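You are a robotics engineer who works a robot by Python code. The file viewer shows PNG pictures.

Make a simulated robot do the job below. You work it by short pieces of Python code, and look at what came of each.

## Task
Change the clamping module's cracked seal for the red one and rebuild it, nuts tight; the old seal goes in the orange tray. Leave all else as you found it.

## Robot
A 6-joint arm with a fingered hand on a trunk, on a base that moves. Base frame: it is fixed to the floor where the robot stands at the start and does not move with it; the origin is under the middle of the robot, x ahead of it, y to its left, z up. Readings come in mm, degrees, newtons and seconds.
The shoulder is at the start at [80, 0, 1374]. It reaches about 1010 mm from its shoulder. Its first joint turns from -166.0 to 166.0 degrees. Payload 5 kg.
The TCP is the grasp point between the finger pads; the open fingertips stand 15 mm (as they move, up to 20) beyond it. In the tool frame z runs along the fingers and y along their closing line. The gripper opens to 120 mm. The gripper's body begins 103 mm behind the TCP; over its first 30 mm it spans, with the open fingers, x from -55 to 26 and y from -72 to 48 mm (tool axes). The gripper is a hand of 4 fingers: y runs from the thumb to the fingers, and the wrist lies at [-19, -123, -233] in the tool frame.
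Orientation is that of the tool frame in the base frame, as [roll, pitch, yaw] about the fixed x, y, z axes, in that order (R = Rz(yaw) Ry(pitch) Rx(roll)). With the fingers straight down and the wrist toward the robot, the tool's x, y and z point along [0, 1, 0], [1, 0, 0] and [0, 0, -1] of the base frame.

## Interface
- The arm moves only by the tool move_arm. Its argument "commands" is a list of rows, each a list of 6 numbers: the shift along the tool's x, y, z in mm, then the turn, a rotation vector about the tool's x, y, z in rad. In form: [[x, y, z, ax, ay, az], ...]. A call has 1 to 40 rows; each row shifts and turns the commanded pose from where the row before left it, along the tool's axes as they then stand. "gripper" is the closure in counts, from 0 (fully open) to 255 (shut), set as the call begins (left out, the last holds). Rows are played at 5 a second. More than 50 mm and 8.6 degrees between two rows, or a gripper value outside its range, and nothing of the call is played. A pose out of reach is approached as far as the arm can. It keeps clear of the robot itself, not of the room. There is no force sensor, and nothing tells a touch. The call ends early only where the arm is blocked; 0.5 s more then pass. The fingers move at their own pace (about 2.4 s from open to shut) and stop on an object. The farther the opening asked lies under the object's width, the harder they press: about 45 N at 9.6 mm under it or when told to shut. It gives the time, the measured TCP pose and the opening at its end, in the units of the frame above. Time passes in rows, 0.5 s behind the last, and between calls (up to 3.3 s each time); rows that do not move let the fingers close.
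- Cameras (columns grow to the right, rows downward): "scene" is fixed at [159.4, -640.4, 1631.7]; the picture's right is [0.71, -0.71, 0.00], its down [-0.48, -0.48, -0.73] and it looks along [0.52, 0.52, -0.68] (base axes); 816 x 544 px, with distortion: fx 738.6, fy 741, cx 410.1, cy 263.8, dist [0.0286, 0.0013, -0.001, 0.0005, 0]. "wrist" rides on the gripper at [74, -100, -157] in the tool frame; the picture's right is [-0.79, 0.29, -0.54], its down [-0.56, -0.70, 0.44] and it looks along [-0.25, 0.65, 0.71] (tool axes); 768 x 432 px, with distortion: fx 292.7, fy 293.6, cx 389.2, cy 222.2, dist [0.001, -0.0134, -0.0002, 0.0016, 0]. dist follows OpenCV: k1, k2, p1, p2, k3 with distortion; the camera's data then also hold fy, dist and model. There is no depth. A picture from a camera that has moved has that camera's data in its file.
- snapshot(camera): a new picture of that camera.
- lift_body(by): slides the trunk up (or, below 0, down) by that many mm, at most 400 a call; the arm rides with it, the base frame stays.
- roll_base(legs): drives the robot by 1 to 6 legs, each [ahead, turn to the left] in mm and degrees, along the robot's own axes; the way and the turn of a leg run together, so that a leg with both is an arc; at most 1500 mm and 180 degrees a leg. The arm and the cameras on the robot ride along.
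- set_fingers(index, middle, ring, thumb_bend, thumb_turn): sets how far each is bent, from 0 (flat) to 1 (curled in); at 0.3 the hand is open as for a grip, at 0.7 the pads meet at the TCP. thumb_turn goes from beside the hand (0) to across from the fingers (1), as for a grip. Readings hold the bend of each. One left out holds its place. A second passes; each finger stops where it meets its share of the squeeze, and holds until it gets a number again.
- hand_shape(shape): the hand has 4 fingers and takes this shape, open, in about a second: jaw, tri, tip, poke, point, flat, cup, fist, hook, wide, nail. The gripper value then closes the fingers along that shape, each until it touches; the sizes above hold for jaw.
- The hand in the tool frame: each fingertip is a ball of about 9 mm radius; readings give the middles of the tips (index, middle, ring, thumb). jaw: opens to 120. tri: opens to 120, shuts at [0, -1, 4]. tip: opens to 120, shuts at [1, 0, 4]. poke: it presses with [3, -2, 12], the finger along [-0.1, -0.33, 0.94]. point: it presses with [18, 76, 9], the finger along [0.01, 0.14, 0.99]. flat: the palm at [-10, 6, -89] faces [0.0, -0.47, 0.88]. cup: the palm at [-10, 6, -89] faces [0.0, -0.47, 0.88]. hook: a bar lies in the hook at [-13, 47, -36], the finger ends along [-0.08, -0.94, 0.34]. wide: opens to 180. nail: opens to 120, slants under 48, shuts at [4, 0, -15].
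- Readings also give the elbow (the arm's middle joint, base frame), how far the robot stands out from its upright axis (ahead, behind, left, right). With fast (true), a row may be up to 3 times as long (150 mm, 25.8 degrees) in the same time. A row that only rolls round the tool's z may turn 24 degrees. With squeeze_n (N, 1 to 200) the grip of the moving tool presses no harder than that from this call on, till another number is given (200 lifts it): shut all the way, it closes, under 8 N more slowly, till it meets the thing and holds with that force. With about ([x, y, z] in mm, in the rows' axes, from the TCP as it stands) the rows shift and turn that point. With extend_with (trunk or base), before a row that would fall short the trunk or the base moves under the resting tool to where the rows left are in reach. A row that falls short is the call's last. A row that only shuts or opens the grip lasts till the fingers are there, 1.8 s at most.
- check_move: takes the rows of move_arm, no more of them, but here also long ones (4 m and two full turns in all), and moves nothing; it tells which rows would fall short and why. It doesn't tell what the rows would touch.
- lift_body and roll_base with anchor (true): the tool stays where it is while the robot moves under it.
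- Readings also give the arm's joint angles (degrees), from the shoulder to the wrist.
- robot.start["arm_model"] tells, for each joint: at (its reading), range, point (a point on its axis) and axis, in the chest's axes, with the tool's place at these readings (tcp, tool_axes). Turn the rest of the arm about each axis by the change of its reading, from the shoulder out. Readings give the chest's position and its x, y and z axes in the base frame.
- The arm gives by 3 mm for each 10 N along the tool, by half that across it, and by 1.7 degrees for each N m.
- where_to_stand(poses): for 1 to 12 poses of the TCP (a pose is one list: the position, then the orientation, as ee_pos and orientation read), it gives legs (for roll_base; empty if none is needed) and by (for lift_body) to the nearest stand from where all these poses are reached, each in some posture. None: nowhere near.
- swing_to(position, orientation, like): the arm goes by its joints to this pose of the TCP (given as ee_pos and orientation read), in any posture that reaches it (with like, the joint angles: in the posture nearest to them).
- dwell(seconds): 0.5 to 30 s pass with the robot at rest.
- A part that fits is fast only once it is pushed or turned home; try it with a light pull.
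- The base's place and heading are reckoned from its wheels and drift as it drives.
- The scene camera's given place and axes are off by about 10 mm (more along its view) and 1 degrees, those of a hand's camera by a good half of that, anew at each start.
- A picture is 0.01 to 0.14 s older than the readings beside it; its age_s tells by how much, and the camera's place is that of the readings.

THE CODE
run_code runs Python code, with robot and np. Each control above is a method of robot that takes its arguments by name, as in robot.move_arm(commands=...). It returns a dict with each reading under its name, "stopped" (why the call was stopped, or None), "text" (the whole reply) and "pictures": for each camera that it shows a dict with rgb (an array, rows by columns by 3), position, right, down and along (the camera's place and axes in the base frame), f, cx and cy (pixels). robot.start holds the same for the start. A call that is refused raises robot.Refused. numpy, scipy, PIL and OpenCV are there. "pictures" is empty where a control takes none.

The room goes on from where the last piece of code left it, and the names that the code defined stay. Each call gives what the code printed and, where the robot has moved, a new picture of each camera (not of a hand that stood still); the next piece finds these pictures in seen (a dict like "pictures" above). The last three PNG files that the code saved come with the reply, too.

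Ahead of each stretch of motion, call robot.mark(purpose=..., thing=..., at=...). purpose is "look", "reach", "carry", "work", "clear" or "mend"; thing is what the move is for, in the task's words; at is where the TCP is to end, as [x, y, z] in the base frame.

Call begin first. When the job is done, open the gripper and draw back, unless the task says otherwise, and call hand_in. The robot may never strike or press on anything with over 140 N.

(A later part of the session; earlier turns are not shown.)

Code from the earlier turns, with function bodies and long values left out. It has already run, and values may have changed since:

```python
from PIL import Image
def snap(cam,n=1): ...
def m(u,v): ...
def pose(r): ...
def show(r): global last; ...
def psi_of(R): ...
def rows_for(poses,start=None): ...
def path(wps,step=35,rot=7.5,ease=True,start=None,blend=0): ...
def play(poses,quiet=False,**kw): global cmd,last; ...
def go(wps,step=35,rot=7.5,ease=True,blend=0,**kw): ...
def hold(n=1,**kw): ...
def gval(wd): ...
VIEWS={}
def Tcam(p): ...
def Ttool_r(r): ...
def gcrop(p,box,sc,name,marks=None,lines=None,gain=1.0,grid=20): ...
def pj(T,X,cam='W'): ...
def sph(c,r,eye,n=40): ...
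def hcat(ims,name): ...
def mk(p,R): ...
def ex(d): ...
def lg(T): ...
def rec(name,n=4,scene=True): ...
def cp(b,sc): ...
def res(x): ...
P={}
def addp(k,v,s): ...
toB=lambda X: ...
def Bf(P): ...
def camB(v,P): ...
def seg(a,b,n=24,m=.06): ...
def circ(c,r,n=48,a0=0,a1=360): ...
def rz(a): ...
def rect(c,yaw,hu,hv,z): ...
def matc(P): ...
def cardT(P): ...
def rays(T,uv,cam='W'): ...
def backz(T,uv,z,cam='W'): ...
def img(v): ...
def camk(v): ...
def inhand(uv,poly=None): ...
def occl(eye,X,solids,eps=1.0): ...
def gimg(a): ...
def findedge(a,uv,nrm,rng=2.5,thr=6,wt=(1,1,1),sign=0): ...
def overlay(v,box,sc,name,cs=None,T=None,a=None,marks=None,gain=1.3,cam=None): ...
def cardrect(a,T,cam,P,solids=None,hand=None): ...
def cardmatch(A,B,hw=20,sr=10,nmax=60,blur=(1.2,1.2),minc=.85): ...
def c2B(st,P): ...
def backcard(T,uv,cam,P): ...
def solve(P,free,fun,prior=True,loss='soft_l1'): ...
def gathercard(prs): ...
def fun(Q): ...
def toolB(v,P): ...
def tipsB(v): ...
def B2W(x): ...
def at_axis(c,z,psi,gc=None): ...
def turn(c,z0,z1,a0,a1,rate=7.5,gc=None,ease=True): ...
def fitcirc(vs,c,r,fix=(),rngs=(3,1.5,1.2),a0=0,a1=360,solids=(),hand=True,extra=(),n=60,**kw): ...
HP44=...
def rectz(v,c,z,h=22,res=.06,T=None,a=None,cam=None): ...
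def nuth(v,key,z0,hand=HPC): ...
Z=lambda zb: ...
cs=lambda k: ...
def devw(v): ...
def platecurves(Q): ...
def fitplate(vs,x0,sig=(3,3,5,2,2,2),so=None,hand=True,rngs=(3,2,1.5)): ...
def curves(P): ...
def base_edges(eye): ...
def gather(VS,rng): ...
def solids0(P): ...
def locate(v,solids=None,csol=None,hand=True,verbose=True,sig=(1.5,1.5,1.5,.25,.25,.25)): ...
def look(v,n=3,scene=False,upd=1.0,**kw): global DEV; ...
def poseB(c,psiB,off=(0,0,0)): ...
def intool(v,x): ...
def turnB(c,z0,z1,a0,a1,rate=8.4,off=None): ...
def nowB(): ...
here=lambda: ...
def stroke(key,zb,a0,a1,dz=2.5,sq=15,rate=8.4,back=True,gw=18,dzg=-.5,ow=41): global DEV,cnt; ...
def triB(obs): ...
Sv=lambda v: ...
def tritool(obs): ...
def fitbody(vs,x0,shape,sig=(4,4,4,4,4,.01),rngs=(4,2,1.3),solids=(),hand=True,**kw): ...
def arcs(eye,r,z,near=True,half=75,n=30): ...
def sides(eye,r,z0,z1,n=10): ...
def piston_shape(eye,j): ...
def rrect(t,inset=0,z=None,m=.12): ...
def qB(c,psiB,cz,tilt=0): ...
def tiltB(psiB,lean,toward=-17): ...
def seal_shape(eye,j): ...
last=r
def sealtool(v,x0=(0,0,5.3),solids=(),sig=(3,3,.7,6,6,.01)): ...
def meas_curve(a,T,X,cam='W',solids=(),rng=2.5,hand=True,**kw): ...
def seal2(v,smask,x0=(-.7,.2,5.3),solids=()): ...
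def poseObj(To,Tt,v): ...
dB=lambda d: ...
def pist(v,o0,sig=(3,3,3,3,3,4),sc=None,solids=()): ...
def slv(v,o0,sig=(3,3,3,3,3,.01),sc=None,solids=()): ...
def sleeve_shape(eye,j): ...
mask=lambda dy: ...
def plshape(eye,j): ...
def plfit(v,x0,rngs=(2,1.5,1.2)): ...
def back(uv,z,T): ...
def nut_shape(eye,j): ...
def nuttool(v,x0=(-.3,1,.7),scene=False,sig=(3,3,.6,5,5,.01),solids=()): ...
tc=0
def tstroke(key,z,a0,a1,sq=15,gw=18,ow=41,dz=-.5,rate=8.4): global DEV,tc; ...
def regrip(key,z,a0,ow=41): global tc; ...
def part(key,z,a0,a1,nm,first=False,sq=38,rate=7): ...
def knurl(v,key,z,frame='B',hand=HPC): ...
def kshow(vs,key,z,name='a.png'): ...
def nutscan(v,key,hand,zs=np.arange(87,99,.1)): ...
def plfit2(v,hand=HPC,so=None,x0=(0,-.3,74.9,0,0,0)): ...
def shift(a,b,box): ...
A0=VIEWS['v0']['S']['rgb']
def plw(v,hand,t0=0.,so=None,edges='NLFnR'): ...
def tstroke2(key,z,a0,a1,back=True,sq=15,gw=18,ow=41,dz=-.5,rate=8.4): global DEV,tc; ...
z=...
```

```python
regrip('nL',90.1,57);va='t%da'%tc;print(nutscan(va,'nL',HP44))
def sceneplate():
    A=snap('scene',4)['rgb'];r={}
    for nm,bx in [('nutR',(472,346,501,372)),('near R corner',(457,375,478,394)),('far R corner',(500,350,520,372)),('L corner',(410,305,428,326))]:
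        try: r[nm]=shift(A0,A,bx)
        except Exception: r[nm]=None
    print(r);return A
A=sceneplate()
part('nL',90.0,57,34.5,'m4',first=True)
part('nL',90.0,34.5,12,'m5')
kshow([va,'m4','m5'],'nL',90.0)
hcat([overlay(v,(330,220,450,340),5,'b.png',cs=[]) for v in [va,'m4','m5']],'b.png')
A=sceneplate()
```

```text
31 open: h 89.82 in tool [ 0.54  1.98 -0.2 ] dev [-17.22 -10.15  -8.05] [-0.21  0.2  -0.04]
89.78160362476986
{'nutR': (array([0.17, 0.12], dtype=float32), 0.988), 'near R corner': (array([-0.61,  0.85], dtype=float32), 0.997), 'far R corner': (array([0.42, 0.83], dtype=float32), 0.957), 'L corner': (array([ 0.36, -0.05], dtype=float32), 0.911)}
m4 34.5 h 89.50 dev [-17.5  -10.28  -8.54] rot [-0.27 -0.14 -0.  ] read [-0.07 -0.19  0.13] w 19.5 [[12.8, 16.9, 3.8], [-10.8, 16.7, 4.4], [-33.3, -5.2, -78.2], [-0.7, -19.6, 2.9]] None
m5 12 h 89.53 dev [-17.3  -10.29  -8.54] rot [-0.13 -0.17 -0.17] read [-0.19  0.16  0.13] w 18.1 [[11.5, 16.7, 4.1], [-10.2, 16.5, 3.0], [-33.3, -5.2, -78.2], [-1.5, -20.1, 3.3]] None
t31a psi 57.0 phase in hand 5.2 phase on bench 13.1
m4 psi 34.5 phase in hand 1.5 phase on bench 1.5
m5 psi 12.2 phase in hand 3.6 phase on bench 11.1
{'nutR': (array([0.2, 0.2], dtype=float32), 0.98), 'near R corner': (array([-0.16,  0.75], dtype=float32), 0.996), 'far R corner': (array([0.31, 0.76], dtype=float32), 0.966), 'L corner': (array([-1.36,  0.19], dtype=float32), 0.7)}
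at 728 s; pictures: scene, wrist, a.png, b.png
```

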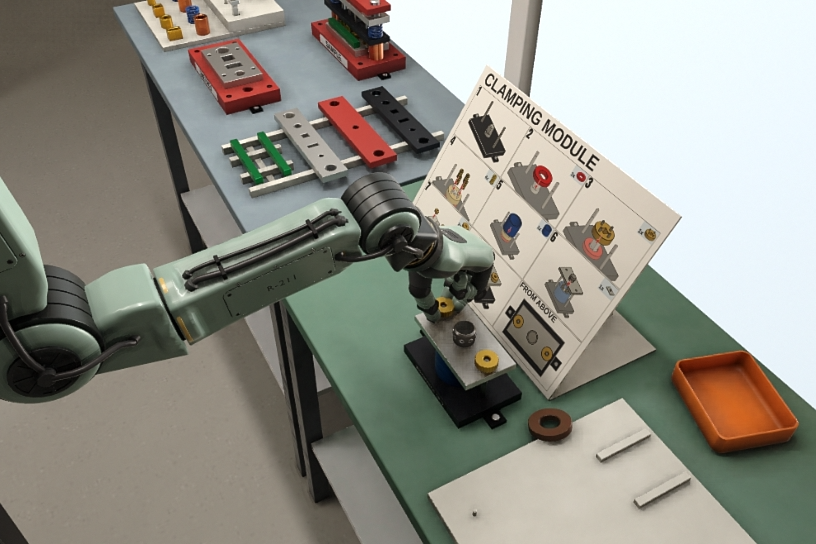

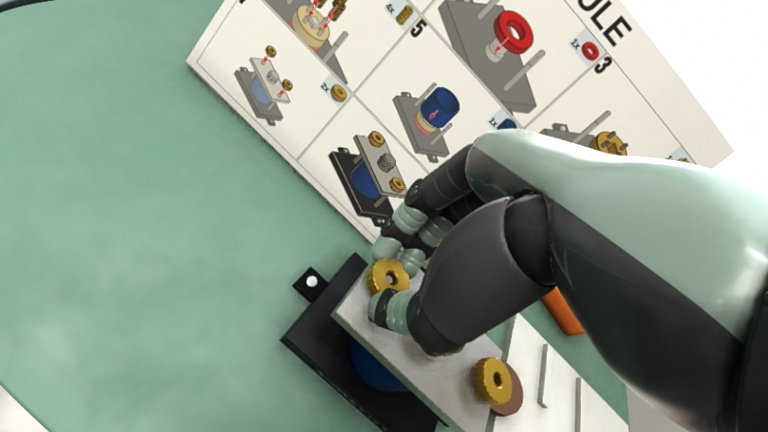

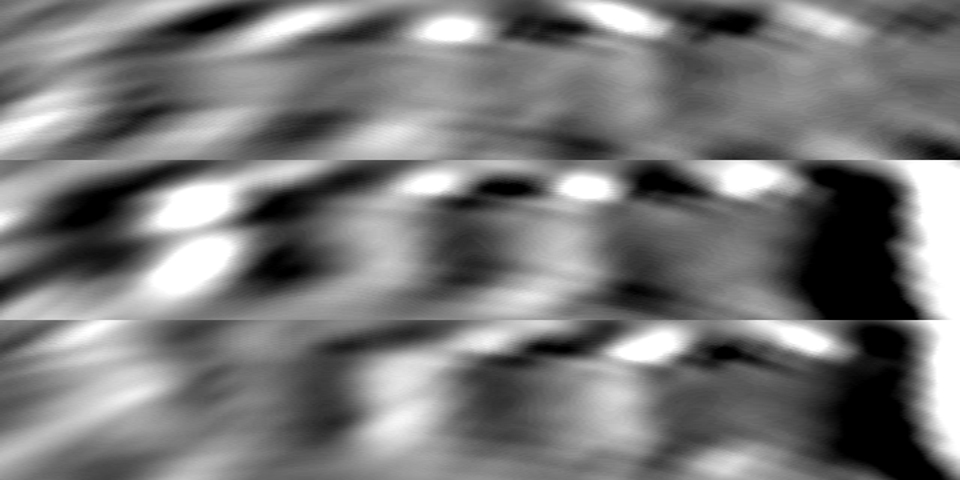

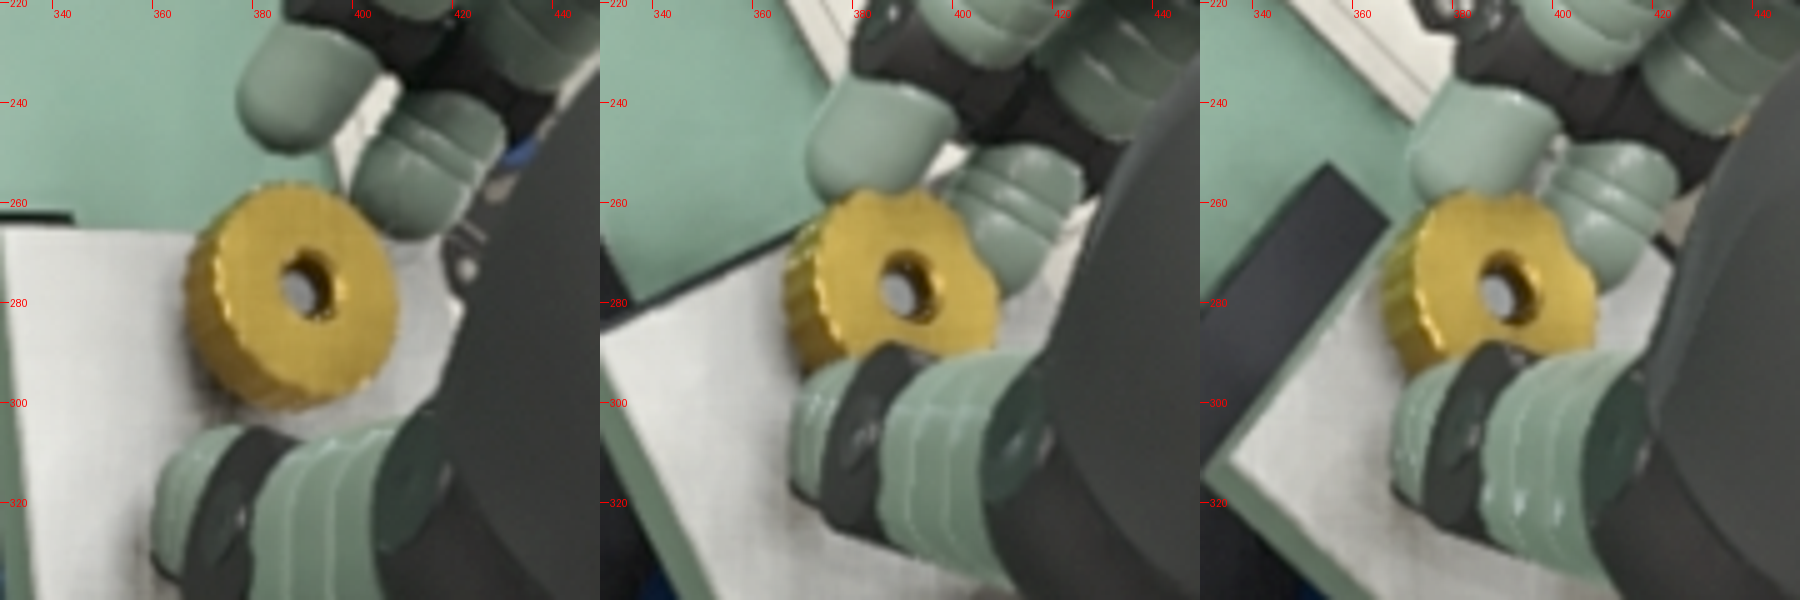

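```python
part('nL',89.9,12,-10.5,'m6')
part('nL',89.9,-10.5,-33,'m7')
kshow(['m4','m5','m6','m7'],'nL',89.9)
hcat([overlay(v,(330,220,450,340),5,'b.png',cs=[]) for v in ['m5','m6','m7']],'b.png')
A=sceneplate()
```

```text
m6 -10.5 h 90.01 dev [-17.51  -9.89  -8.11] rot [-0.32 -0.01 -0.59] read [-0.23 -0.06  0.53] w 18.3 [[11.5, 16.7, 4.1], [-10.8, 17.2, 3.9], [-33.3, -5.2, -78.2], [-1.5, -20.1, 3.3]] None
m7 -33 h 90.26 dev [-18.9  -10.01  -8.34] rot [-0.32  0.07 -0.83] read [-0.16 -0.19  0.93] w 19.4 [[13.0, 17.4, 3.9], [-13.0, 15.8, 2.8], [-33.3, -5.2, -78.2], [-0.2, -19.3, 2.4]] None
m4 psi 34.5 phase in hand 1.5 phase on bench 1.5
m5 psi 12.2 phase in hand 3.6 phase on bench 11.1
m6 psi -9.9 phase in hand 6.6 phase on bench 7.2
m7 psi -32.2 phase in hand 9.9 phase on bench 3.9
{'nutR': (array([0.17, 0.22], dtype=float32), 0.983), 'near R corner': (array([-0.19,  0.54], dtype=float32), 0.998), 'far R corner': (array([0.4, 0.8], dtype=float32), 0.951), 'L corner': None}
at 730 s; pictures: scene, wrist, a.png, b.png
```

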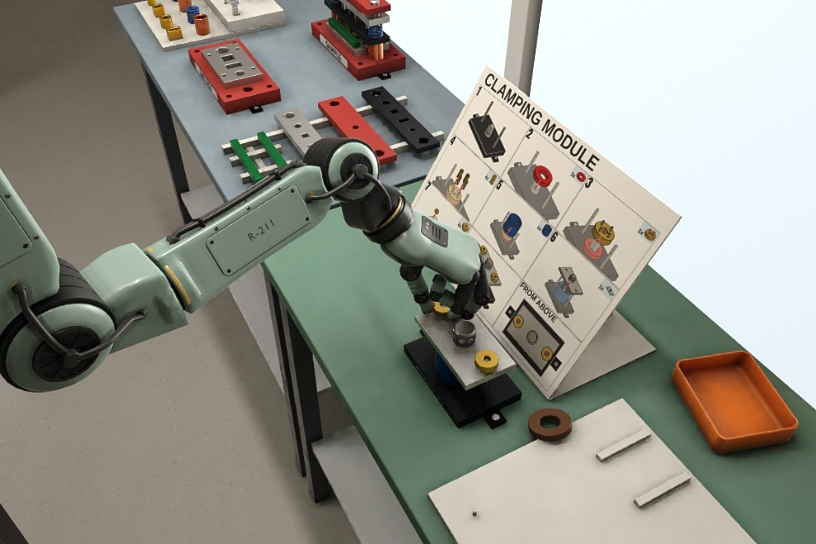

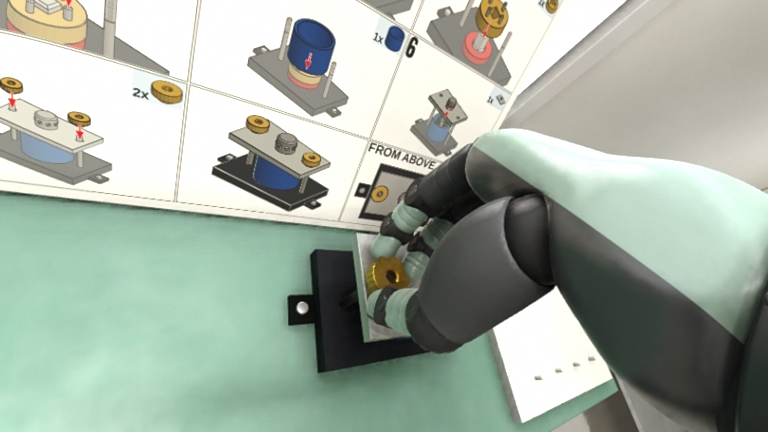

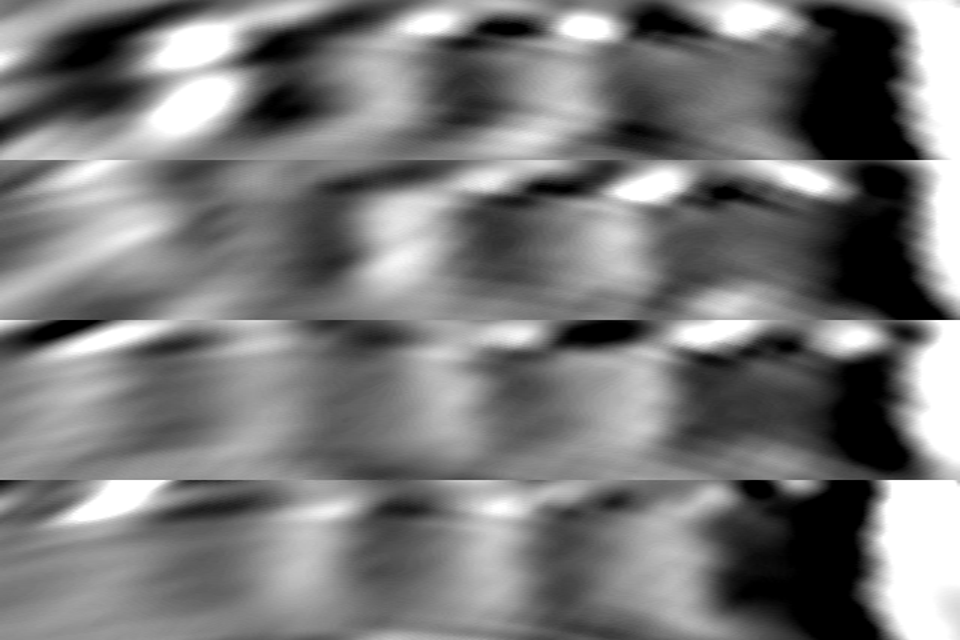

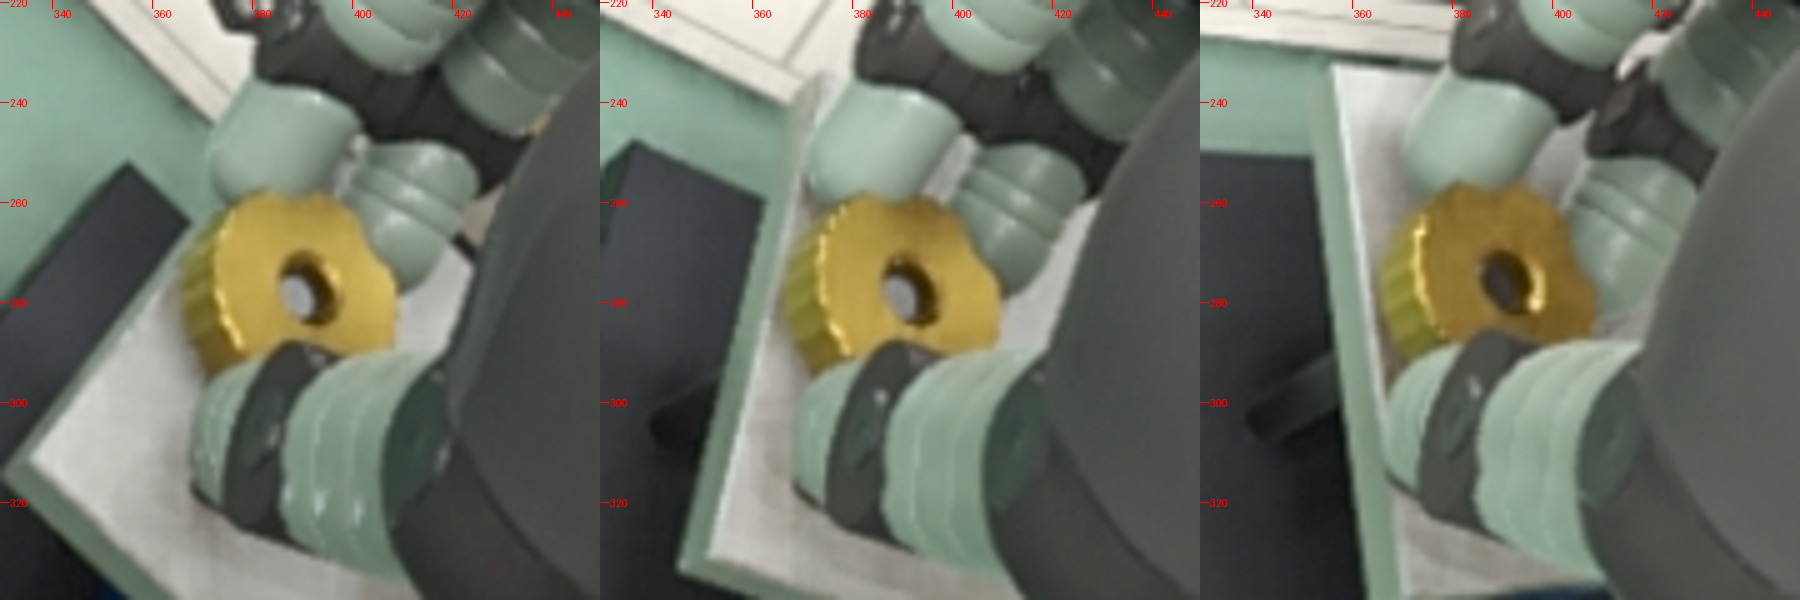

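```python
part('nL',89.9,-33,-45,'m8',rate=5)
kshow(['m6','m7','m8'],'nL',89.9)
hcat([overlay(v,(330,220,450,340),6,'b.png',cs=[]) for v in ['m7','m8']],'b.png')
```

```text
m8 -45 h 90.18 dev [-12.86 -14.75  -8.07] rot [-0.17  0.23 -0.01] read [-0.   -0.28  0.03] w 11.8 [[9.8, 10.0, 1.7], [-14.5, 8.1, 1.8], [-33.3, -5.2, -78.2], [18.4, 6.5, -6.3]] None
m6 psi -9.9 phase in hand 6.6 phase on bench 7.2
m7 psi -32.2 phase in hand 9.9 phase on bench 3.9
m8 psi -45.0 phase in hand 13.9 phase on bench 7.6
at 732 s; pictures: scene, wrist, a.png, b.png
```

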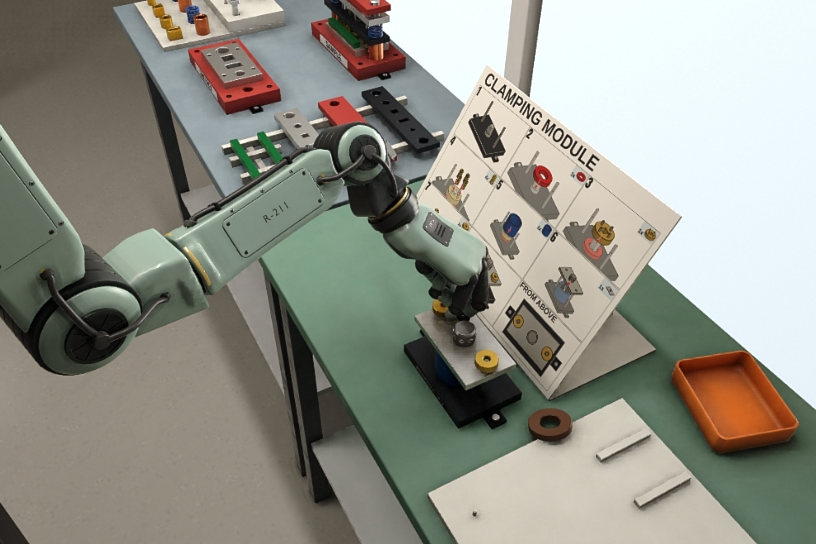

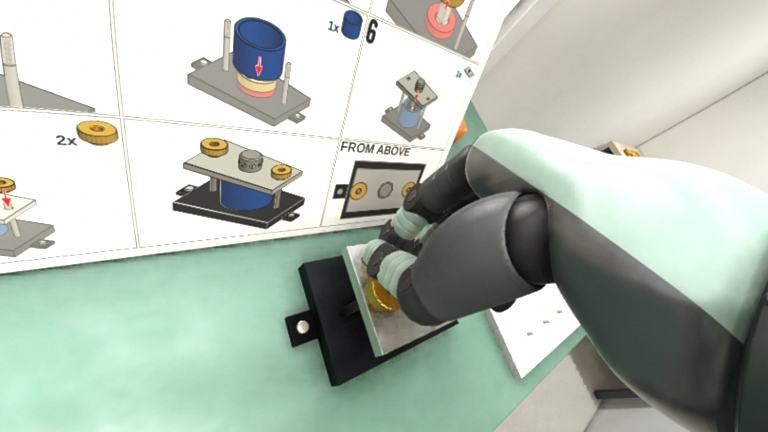

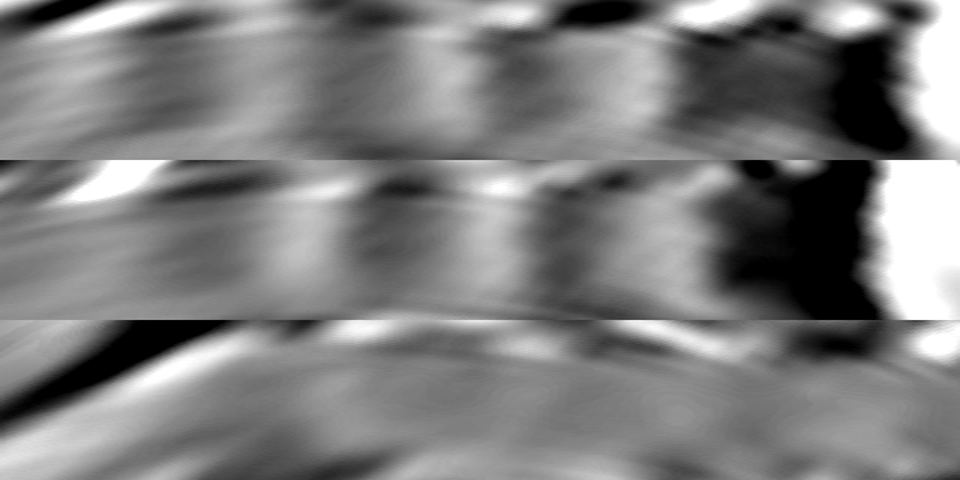

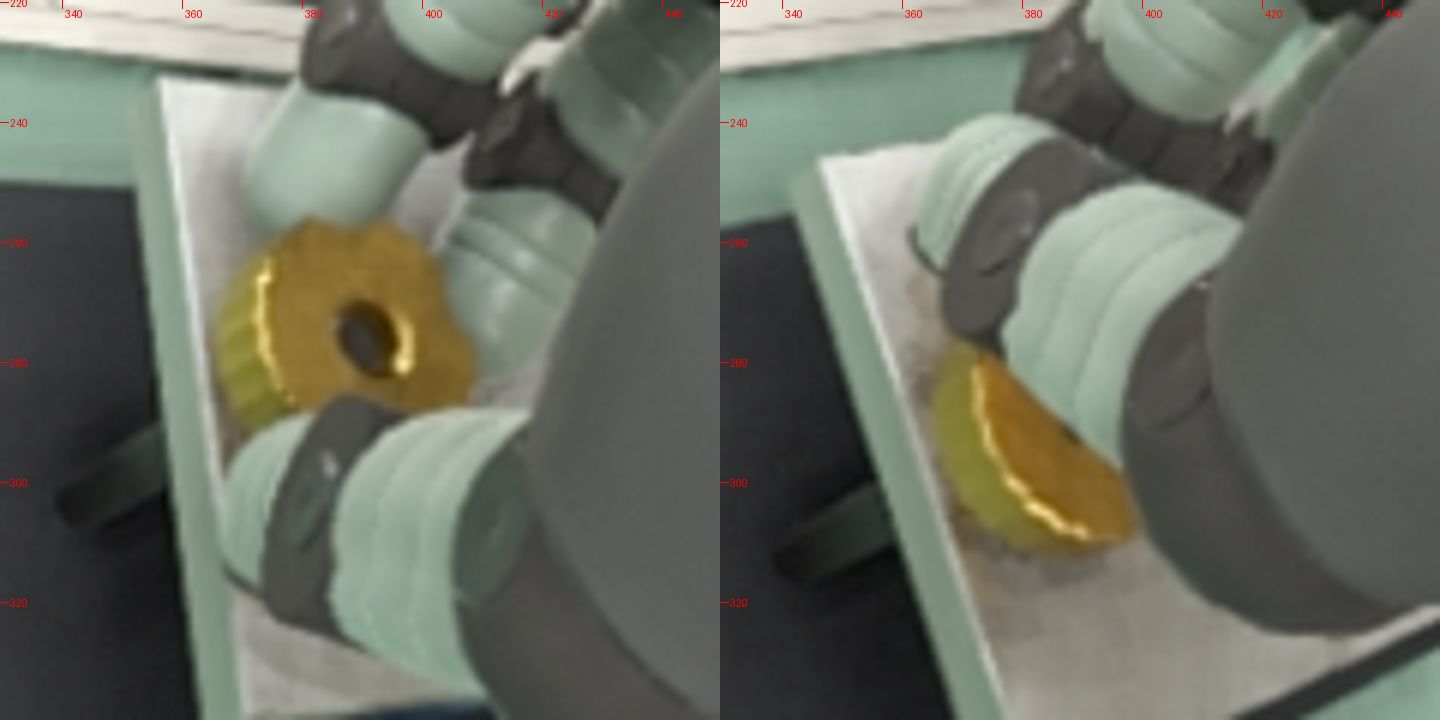

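```python
robot.mark(purpose='clear',thing='left nut',at=list(B2W([*P['nL'][:2],119])))
p_,a_=nowB()
play([poseB(p_+[0,0,h],a_) for h in (8,18,26,29)],gripper=gval(42),squeeze_n=15)
look('e5',n=3,scene=True,hand=HP44)
print(nutscan('e5','nL',HP44))
Image.fromarray(img('e5')).resize((1536,864),Image.BICUBIC).save('a.png')
gcrop(VIEWS['e5']['S']['rgb'],(400,270,530,400),7,'b.png',gain=1.3)
```

```text
t 733.2 pos [ 689.8 -180.6  941.4] psi -61.6 dpos [-16.    -8.58  -8.01] drot [-0.02  0.16  0.03] w 42.6 tips [[12.1, 29.4, 5.0], [-10.8, 29.9, 5.1], [-32.2, -8.4, -66.4], [0.3, -30.4, 2.6]] q [-29.9, 3.4, 0.0, 99.1, -32.0, -83.9, 59.3] chest [142.3, -38.1, 1543.0]
e5 dev [-17.78  -8.57  -7.67] [-0.02 -0.05 -0.06] vs reading [-1.56 -0.85 -0.33] sd [0.05 0.08 0.1 ] n 117 53 med 0.06 TCP_B [ -2.06  55.3  119.23]
90.61148403397091
at 733 s; pictures: scene, wrist, a.png, b.png
```

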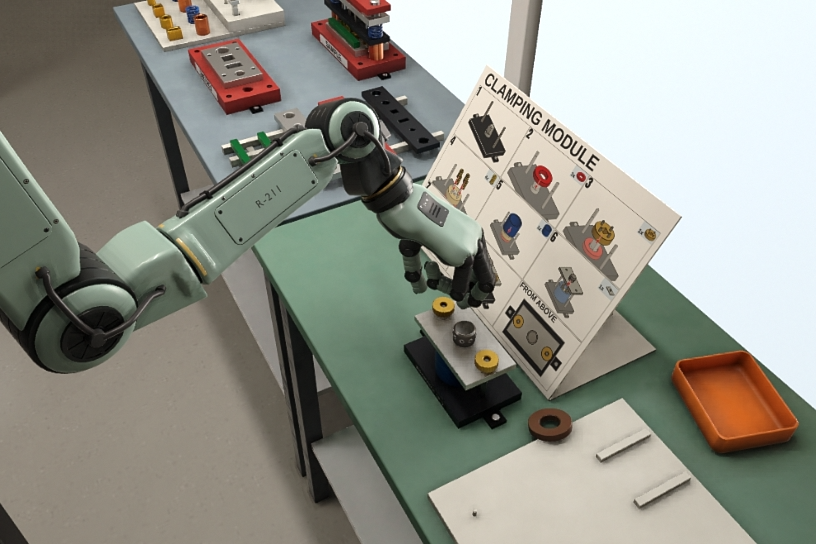

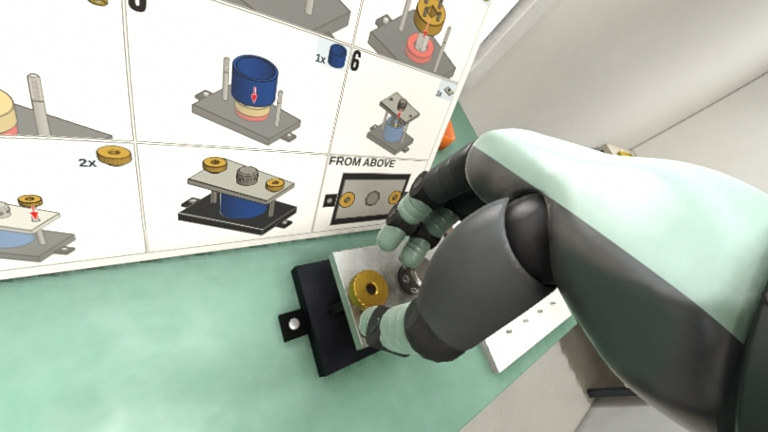

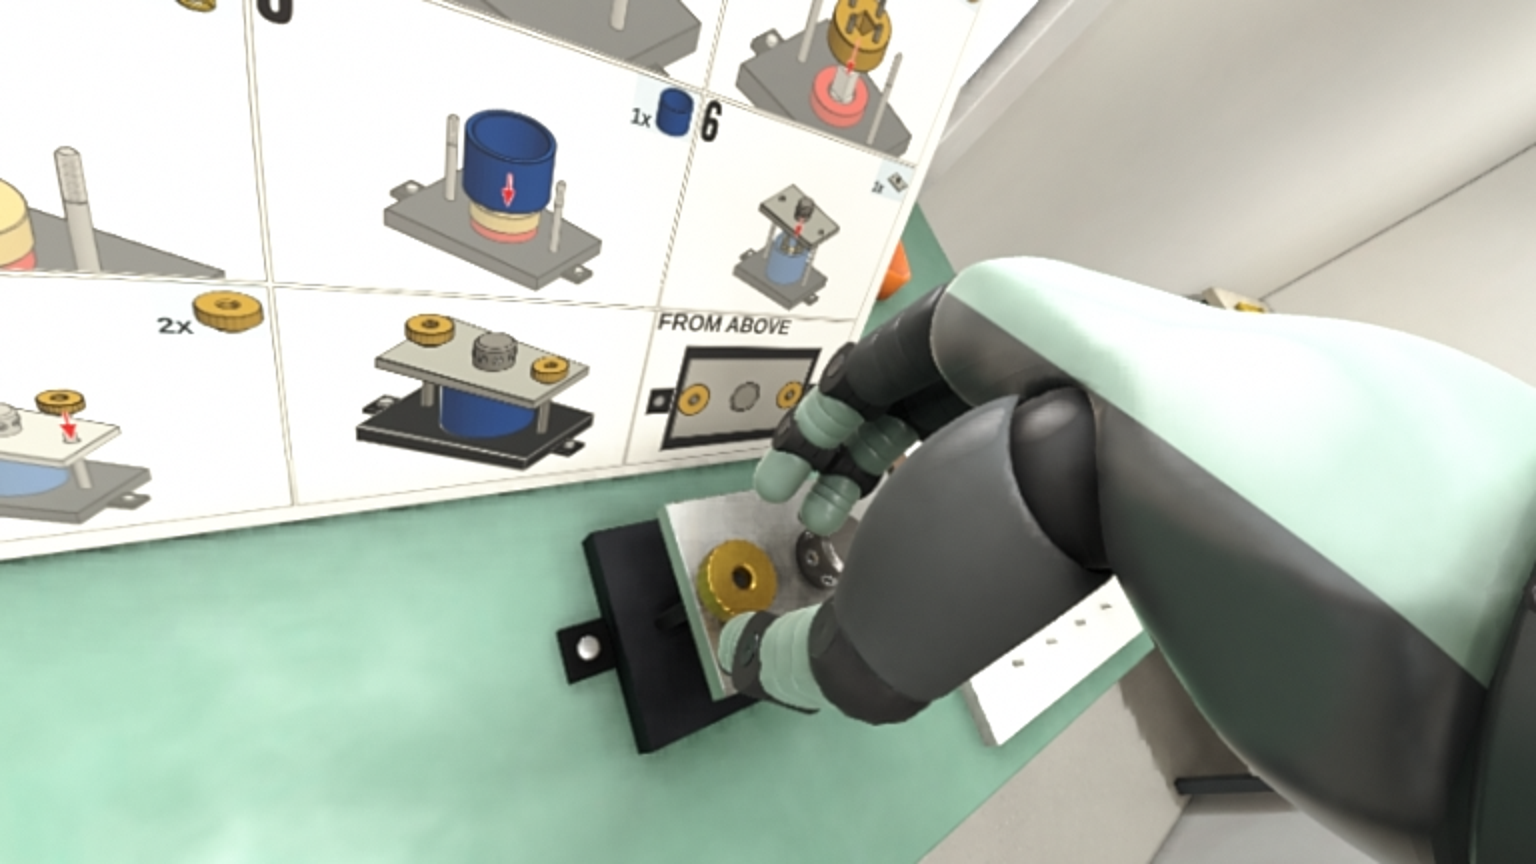

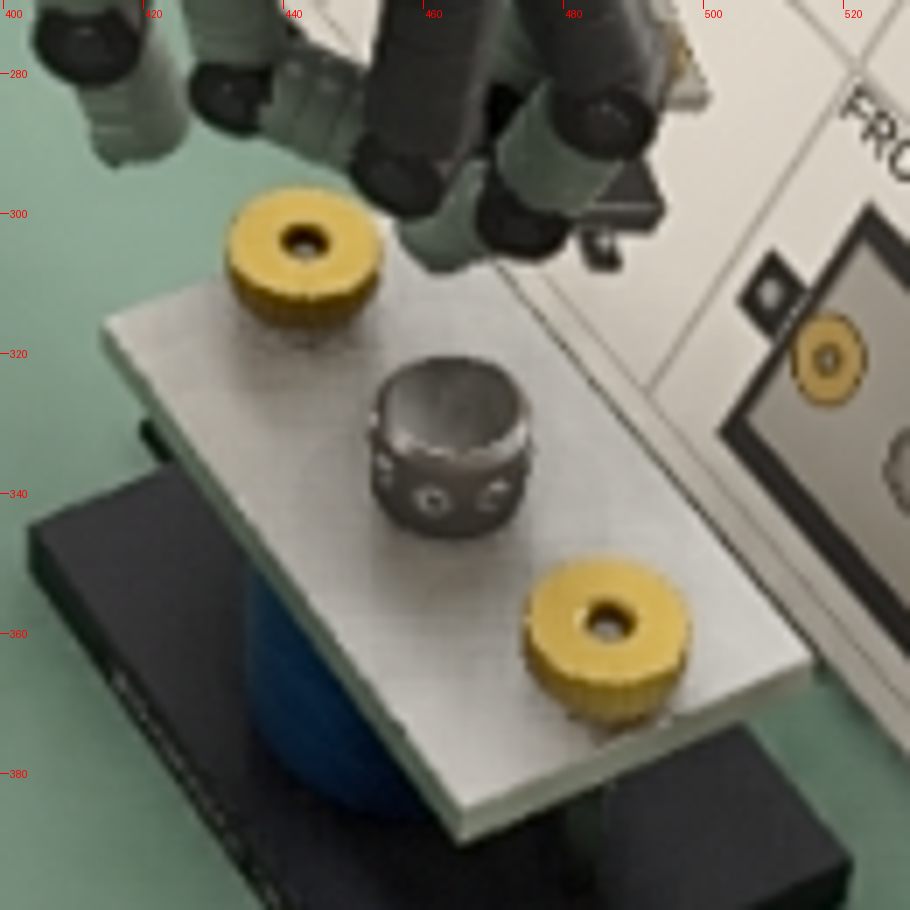

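```python
A1=VIEWS['e5']['S']['rgb']
for nm,bx in [('nutL',(429,293,457,319)),('nutR',(472,346,501,372)),('plateL corner',(410,305,428,328))]: print(nm,shift(A0,A1,bx))
robot.mark(purpose='reach',thing='right nut',at=list(B2W([*P['nR'][:2],90])))
GC=np.array([1.3,1.2,0]);DEV=np.array([-16.8,-9.4,-7.8])
go([poseB([*P['nR'][:2],119],45,GC),poseB([*P['nR'][:2],105],45,GC)],step=26,rot=8,blend=6,quiet=True)
look('e6',n=2,hand=HP44)
go([poseB([*P['nR'][:2],90.3],45,GC)],step=10,quiet=True)
look('e7',n=3,hand=HP44,upd=.8);print(intool('e7',[*P['nR'][:2],90.1]),nutscan('e7','nR',HP44),nuth('e7','nR',90.2,HP44),*plw('e7',HP44,0))
robot.mark(purpose='work',thing='right nut',at=list(B2W([*P['nR'][:2],90])))
part('nR',90.2,45,22.5,'j1',first=True,sq=40)
kshow(['e7','j1'],'nR',90.1)
hcat([overlay(v,(330,220,450,340),6,'b.png',cs=[]) for v in ['e7','j1']],'b.png')
```

```text
nutL (array([-0.12, -0.12], dtype=float32), 0.978)
nutR (array([0.26, 0.21], dtype=float32), 0.978)
plateL corner (array([ 0.2, -0.2], dtype=float32), 0.949)
e6 dev [-17.6   -9.28  -7.74] [-0.32 -0.13 -0.23] vs reading [-1.37 -0.24 -1.18] sd [0.11 0.08 0.2 ] n 88 50 med 0.04 TCP_B [ -0.51 -55.31 105.06]
e7 dev [-17.13  -8.56  -7.93] [-0.22 -0.05 -0.16] vs reading [ 0.32  0.41 -0.22] sd [0.1  0.07 0.19] n 86 50 med 0.04 TCP_B [  0.54 -54.37  90.11]
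[0.9  0.44 0.01] 90.75194963855992 90.37426470166649 [-0.02 -0.59  0.05 -0.52] [0.05 0.09 0.09 0.07] 0.11 [30, 10, 12, 30, 6]
j1 22.5 h 90.23 dev [-18.97 -10.22  -8.54] rot [-0.16  0.09 -0.04] read [ 0.09 -0.05  0.03] w 12.4 [[14.8, 14.4, 4.6], [-15.4, 7.9, 2.7], [-33.2, -5.9, -78.1], [-4.5, -15.0, 2.5]] None
e7 psi 45.2 phase in hand 4.1 phase on bench 14.4
j1 psi 22.5 phase in hand 5.6 phase on bench 9.7
at 740 s; pictures: scene, wrist, a.png, b.png
```

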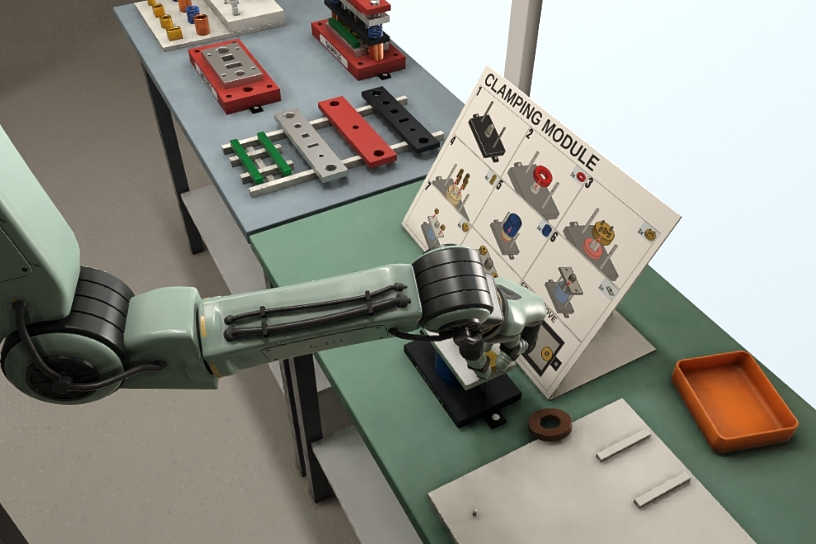

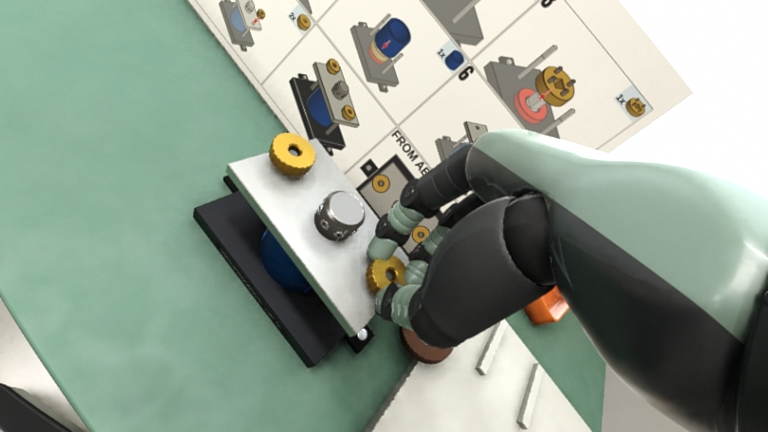

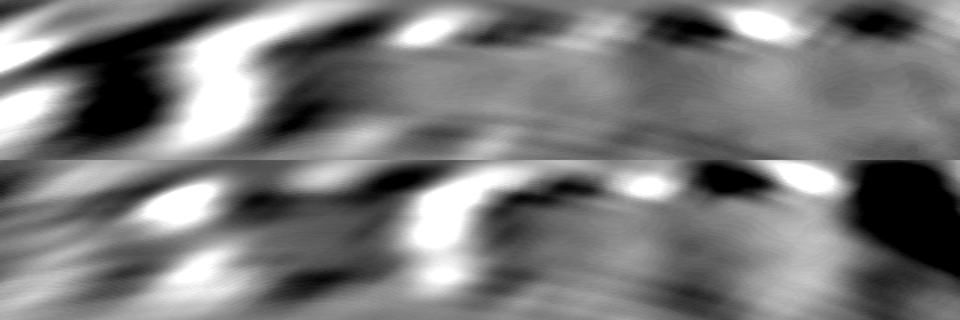

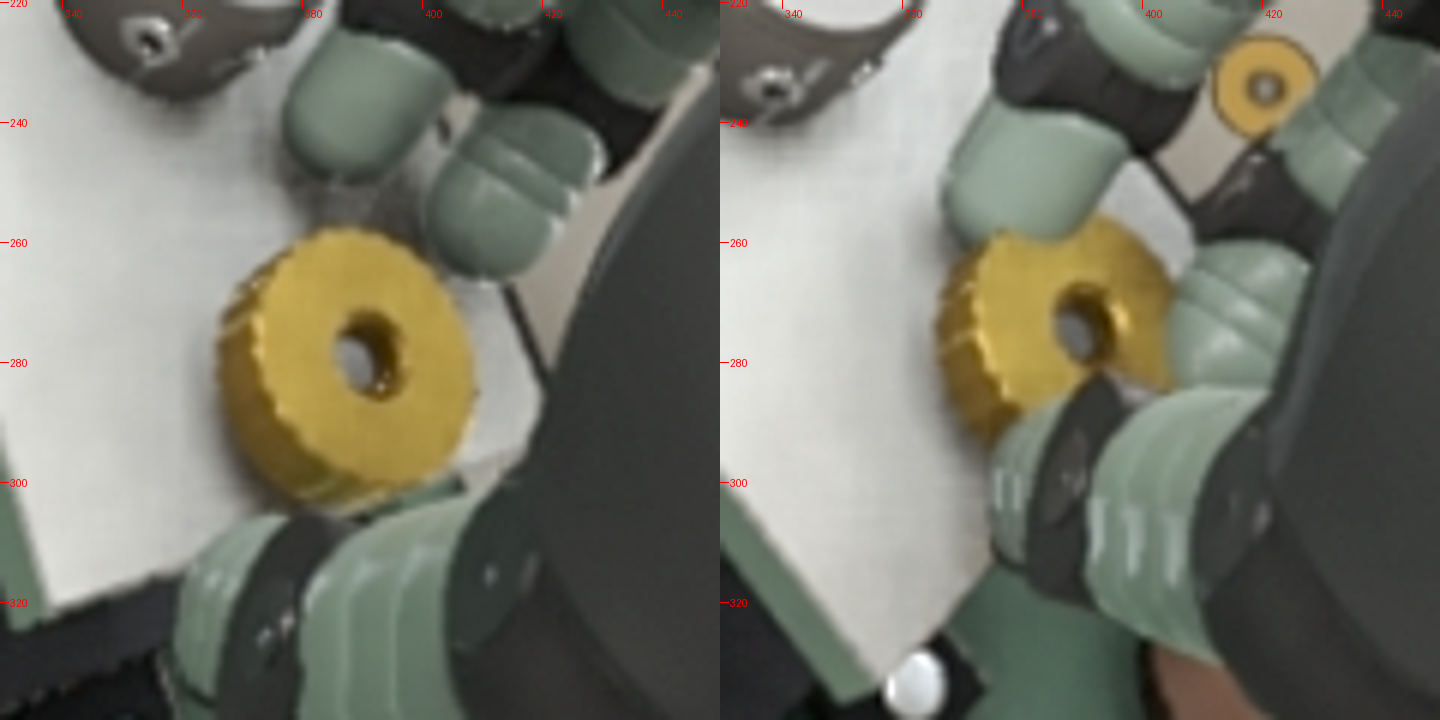

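```python
GC=np.array([.9,1.6,0])
regrip('nR',90.3,45);va='t%da'%tc;print(nutscan(va,'nR',HP44),*plw(va,HP44,0))
part('nR',90.2,45,22.5,'j2',first=True,sq=36)
kshow([va,'j2'],'nR',90.1)
hcat([overlay(v,(330,220,450,340),6,'b.png',cs=[]) for v in [va,'j2']],'b.png')
```

```text
32 open: h 90.29 in tool [ 0.88  1.91 -0.63] dev [-17.5   -8.84  -8.52] [-0.04  0.01 -0.12]
90.44758176152915 [-0.07 -0.45 -0.1  -0.65] [0.05 0.08 0.09 0.07] 0.12 [30, 10, 12, 30, 7]
j2 22.5 h 90.40 dev [-17.71  -8.67  -8.68] rot [ 0.28  0.13 -0.34] read [0.05 0.35 0.33] w 16.3 [[13.3, 15.4, 4.7], [-11.7, 17.3, 4.3], [-32.9, -7.3, -76.1], [-4.7, -19.3, 3.2]] None
t32a psi 45.1 phase in hand 1.1 phase on bench 11.7
j2 psi 22.8 phase in hand 2.2 phase on bench 5.3
at 745 s; pictures: scene, wrist, a.png, b.png
```

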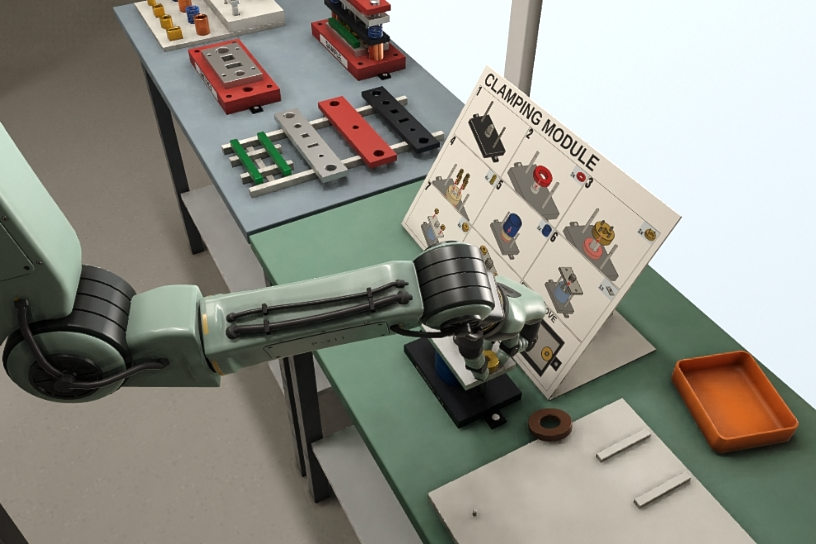

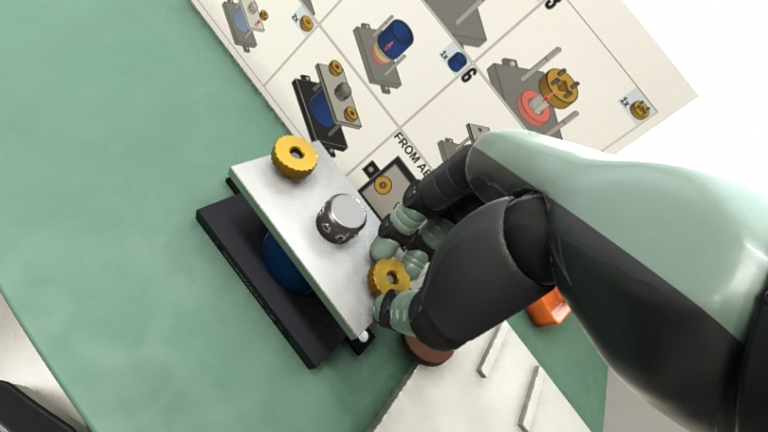

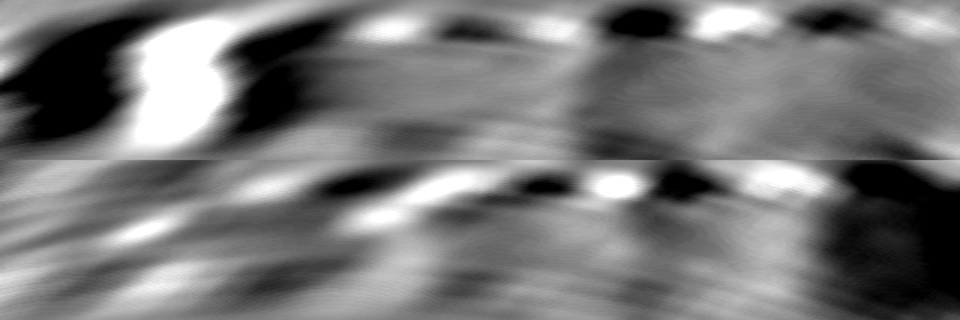

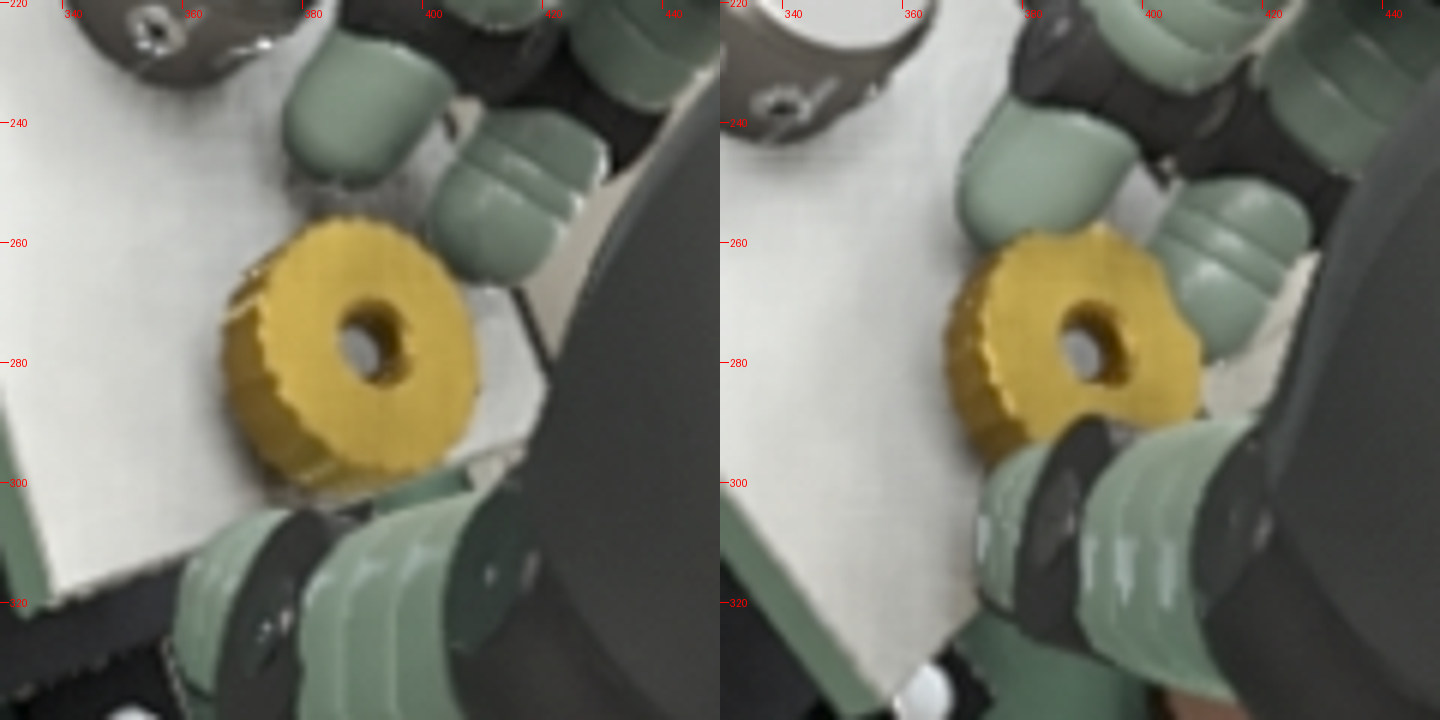

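```python
part('nR',90.1,22.5,2,'j3',rate=6)
kshow(['j2','j3'],'nR',90.1)
hcat([overlay(v,(330,220,450,340),6,'b.png',cs=[]) for v in ['j2','j3']],'b.png')
```

```text
j3 2 h 90.21 dev [-17.61  -8.96  -8.28] rot [-0.15  0.22 -0.83] read [0.11 0.01 0.73] w 13.0 [[9.8, 15.4, 4.6], [-14.0, 13.4, 4.1], [-32.2, -5.0, -77.0], [-2.1, -18.3, 3.6]] None
j2 psi 22.8 phase in hand 2.2 phase on bench 5.3
j3 psi 2.8 phase in hand 11.0 phase on bench 9.4
at 746 s; pictures: scene, wrist, a.png, b.png
```

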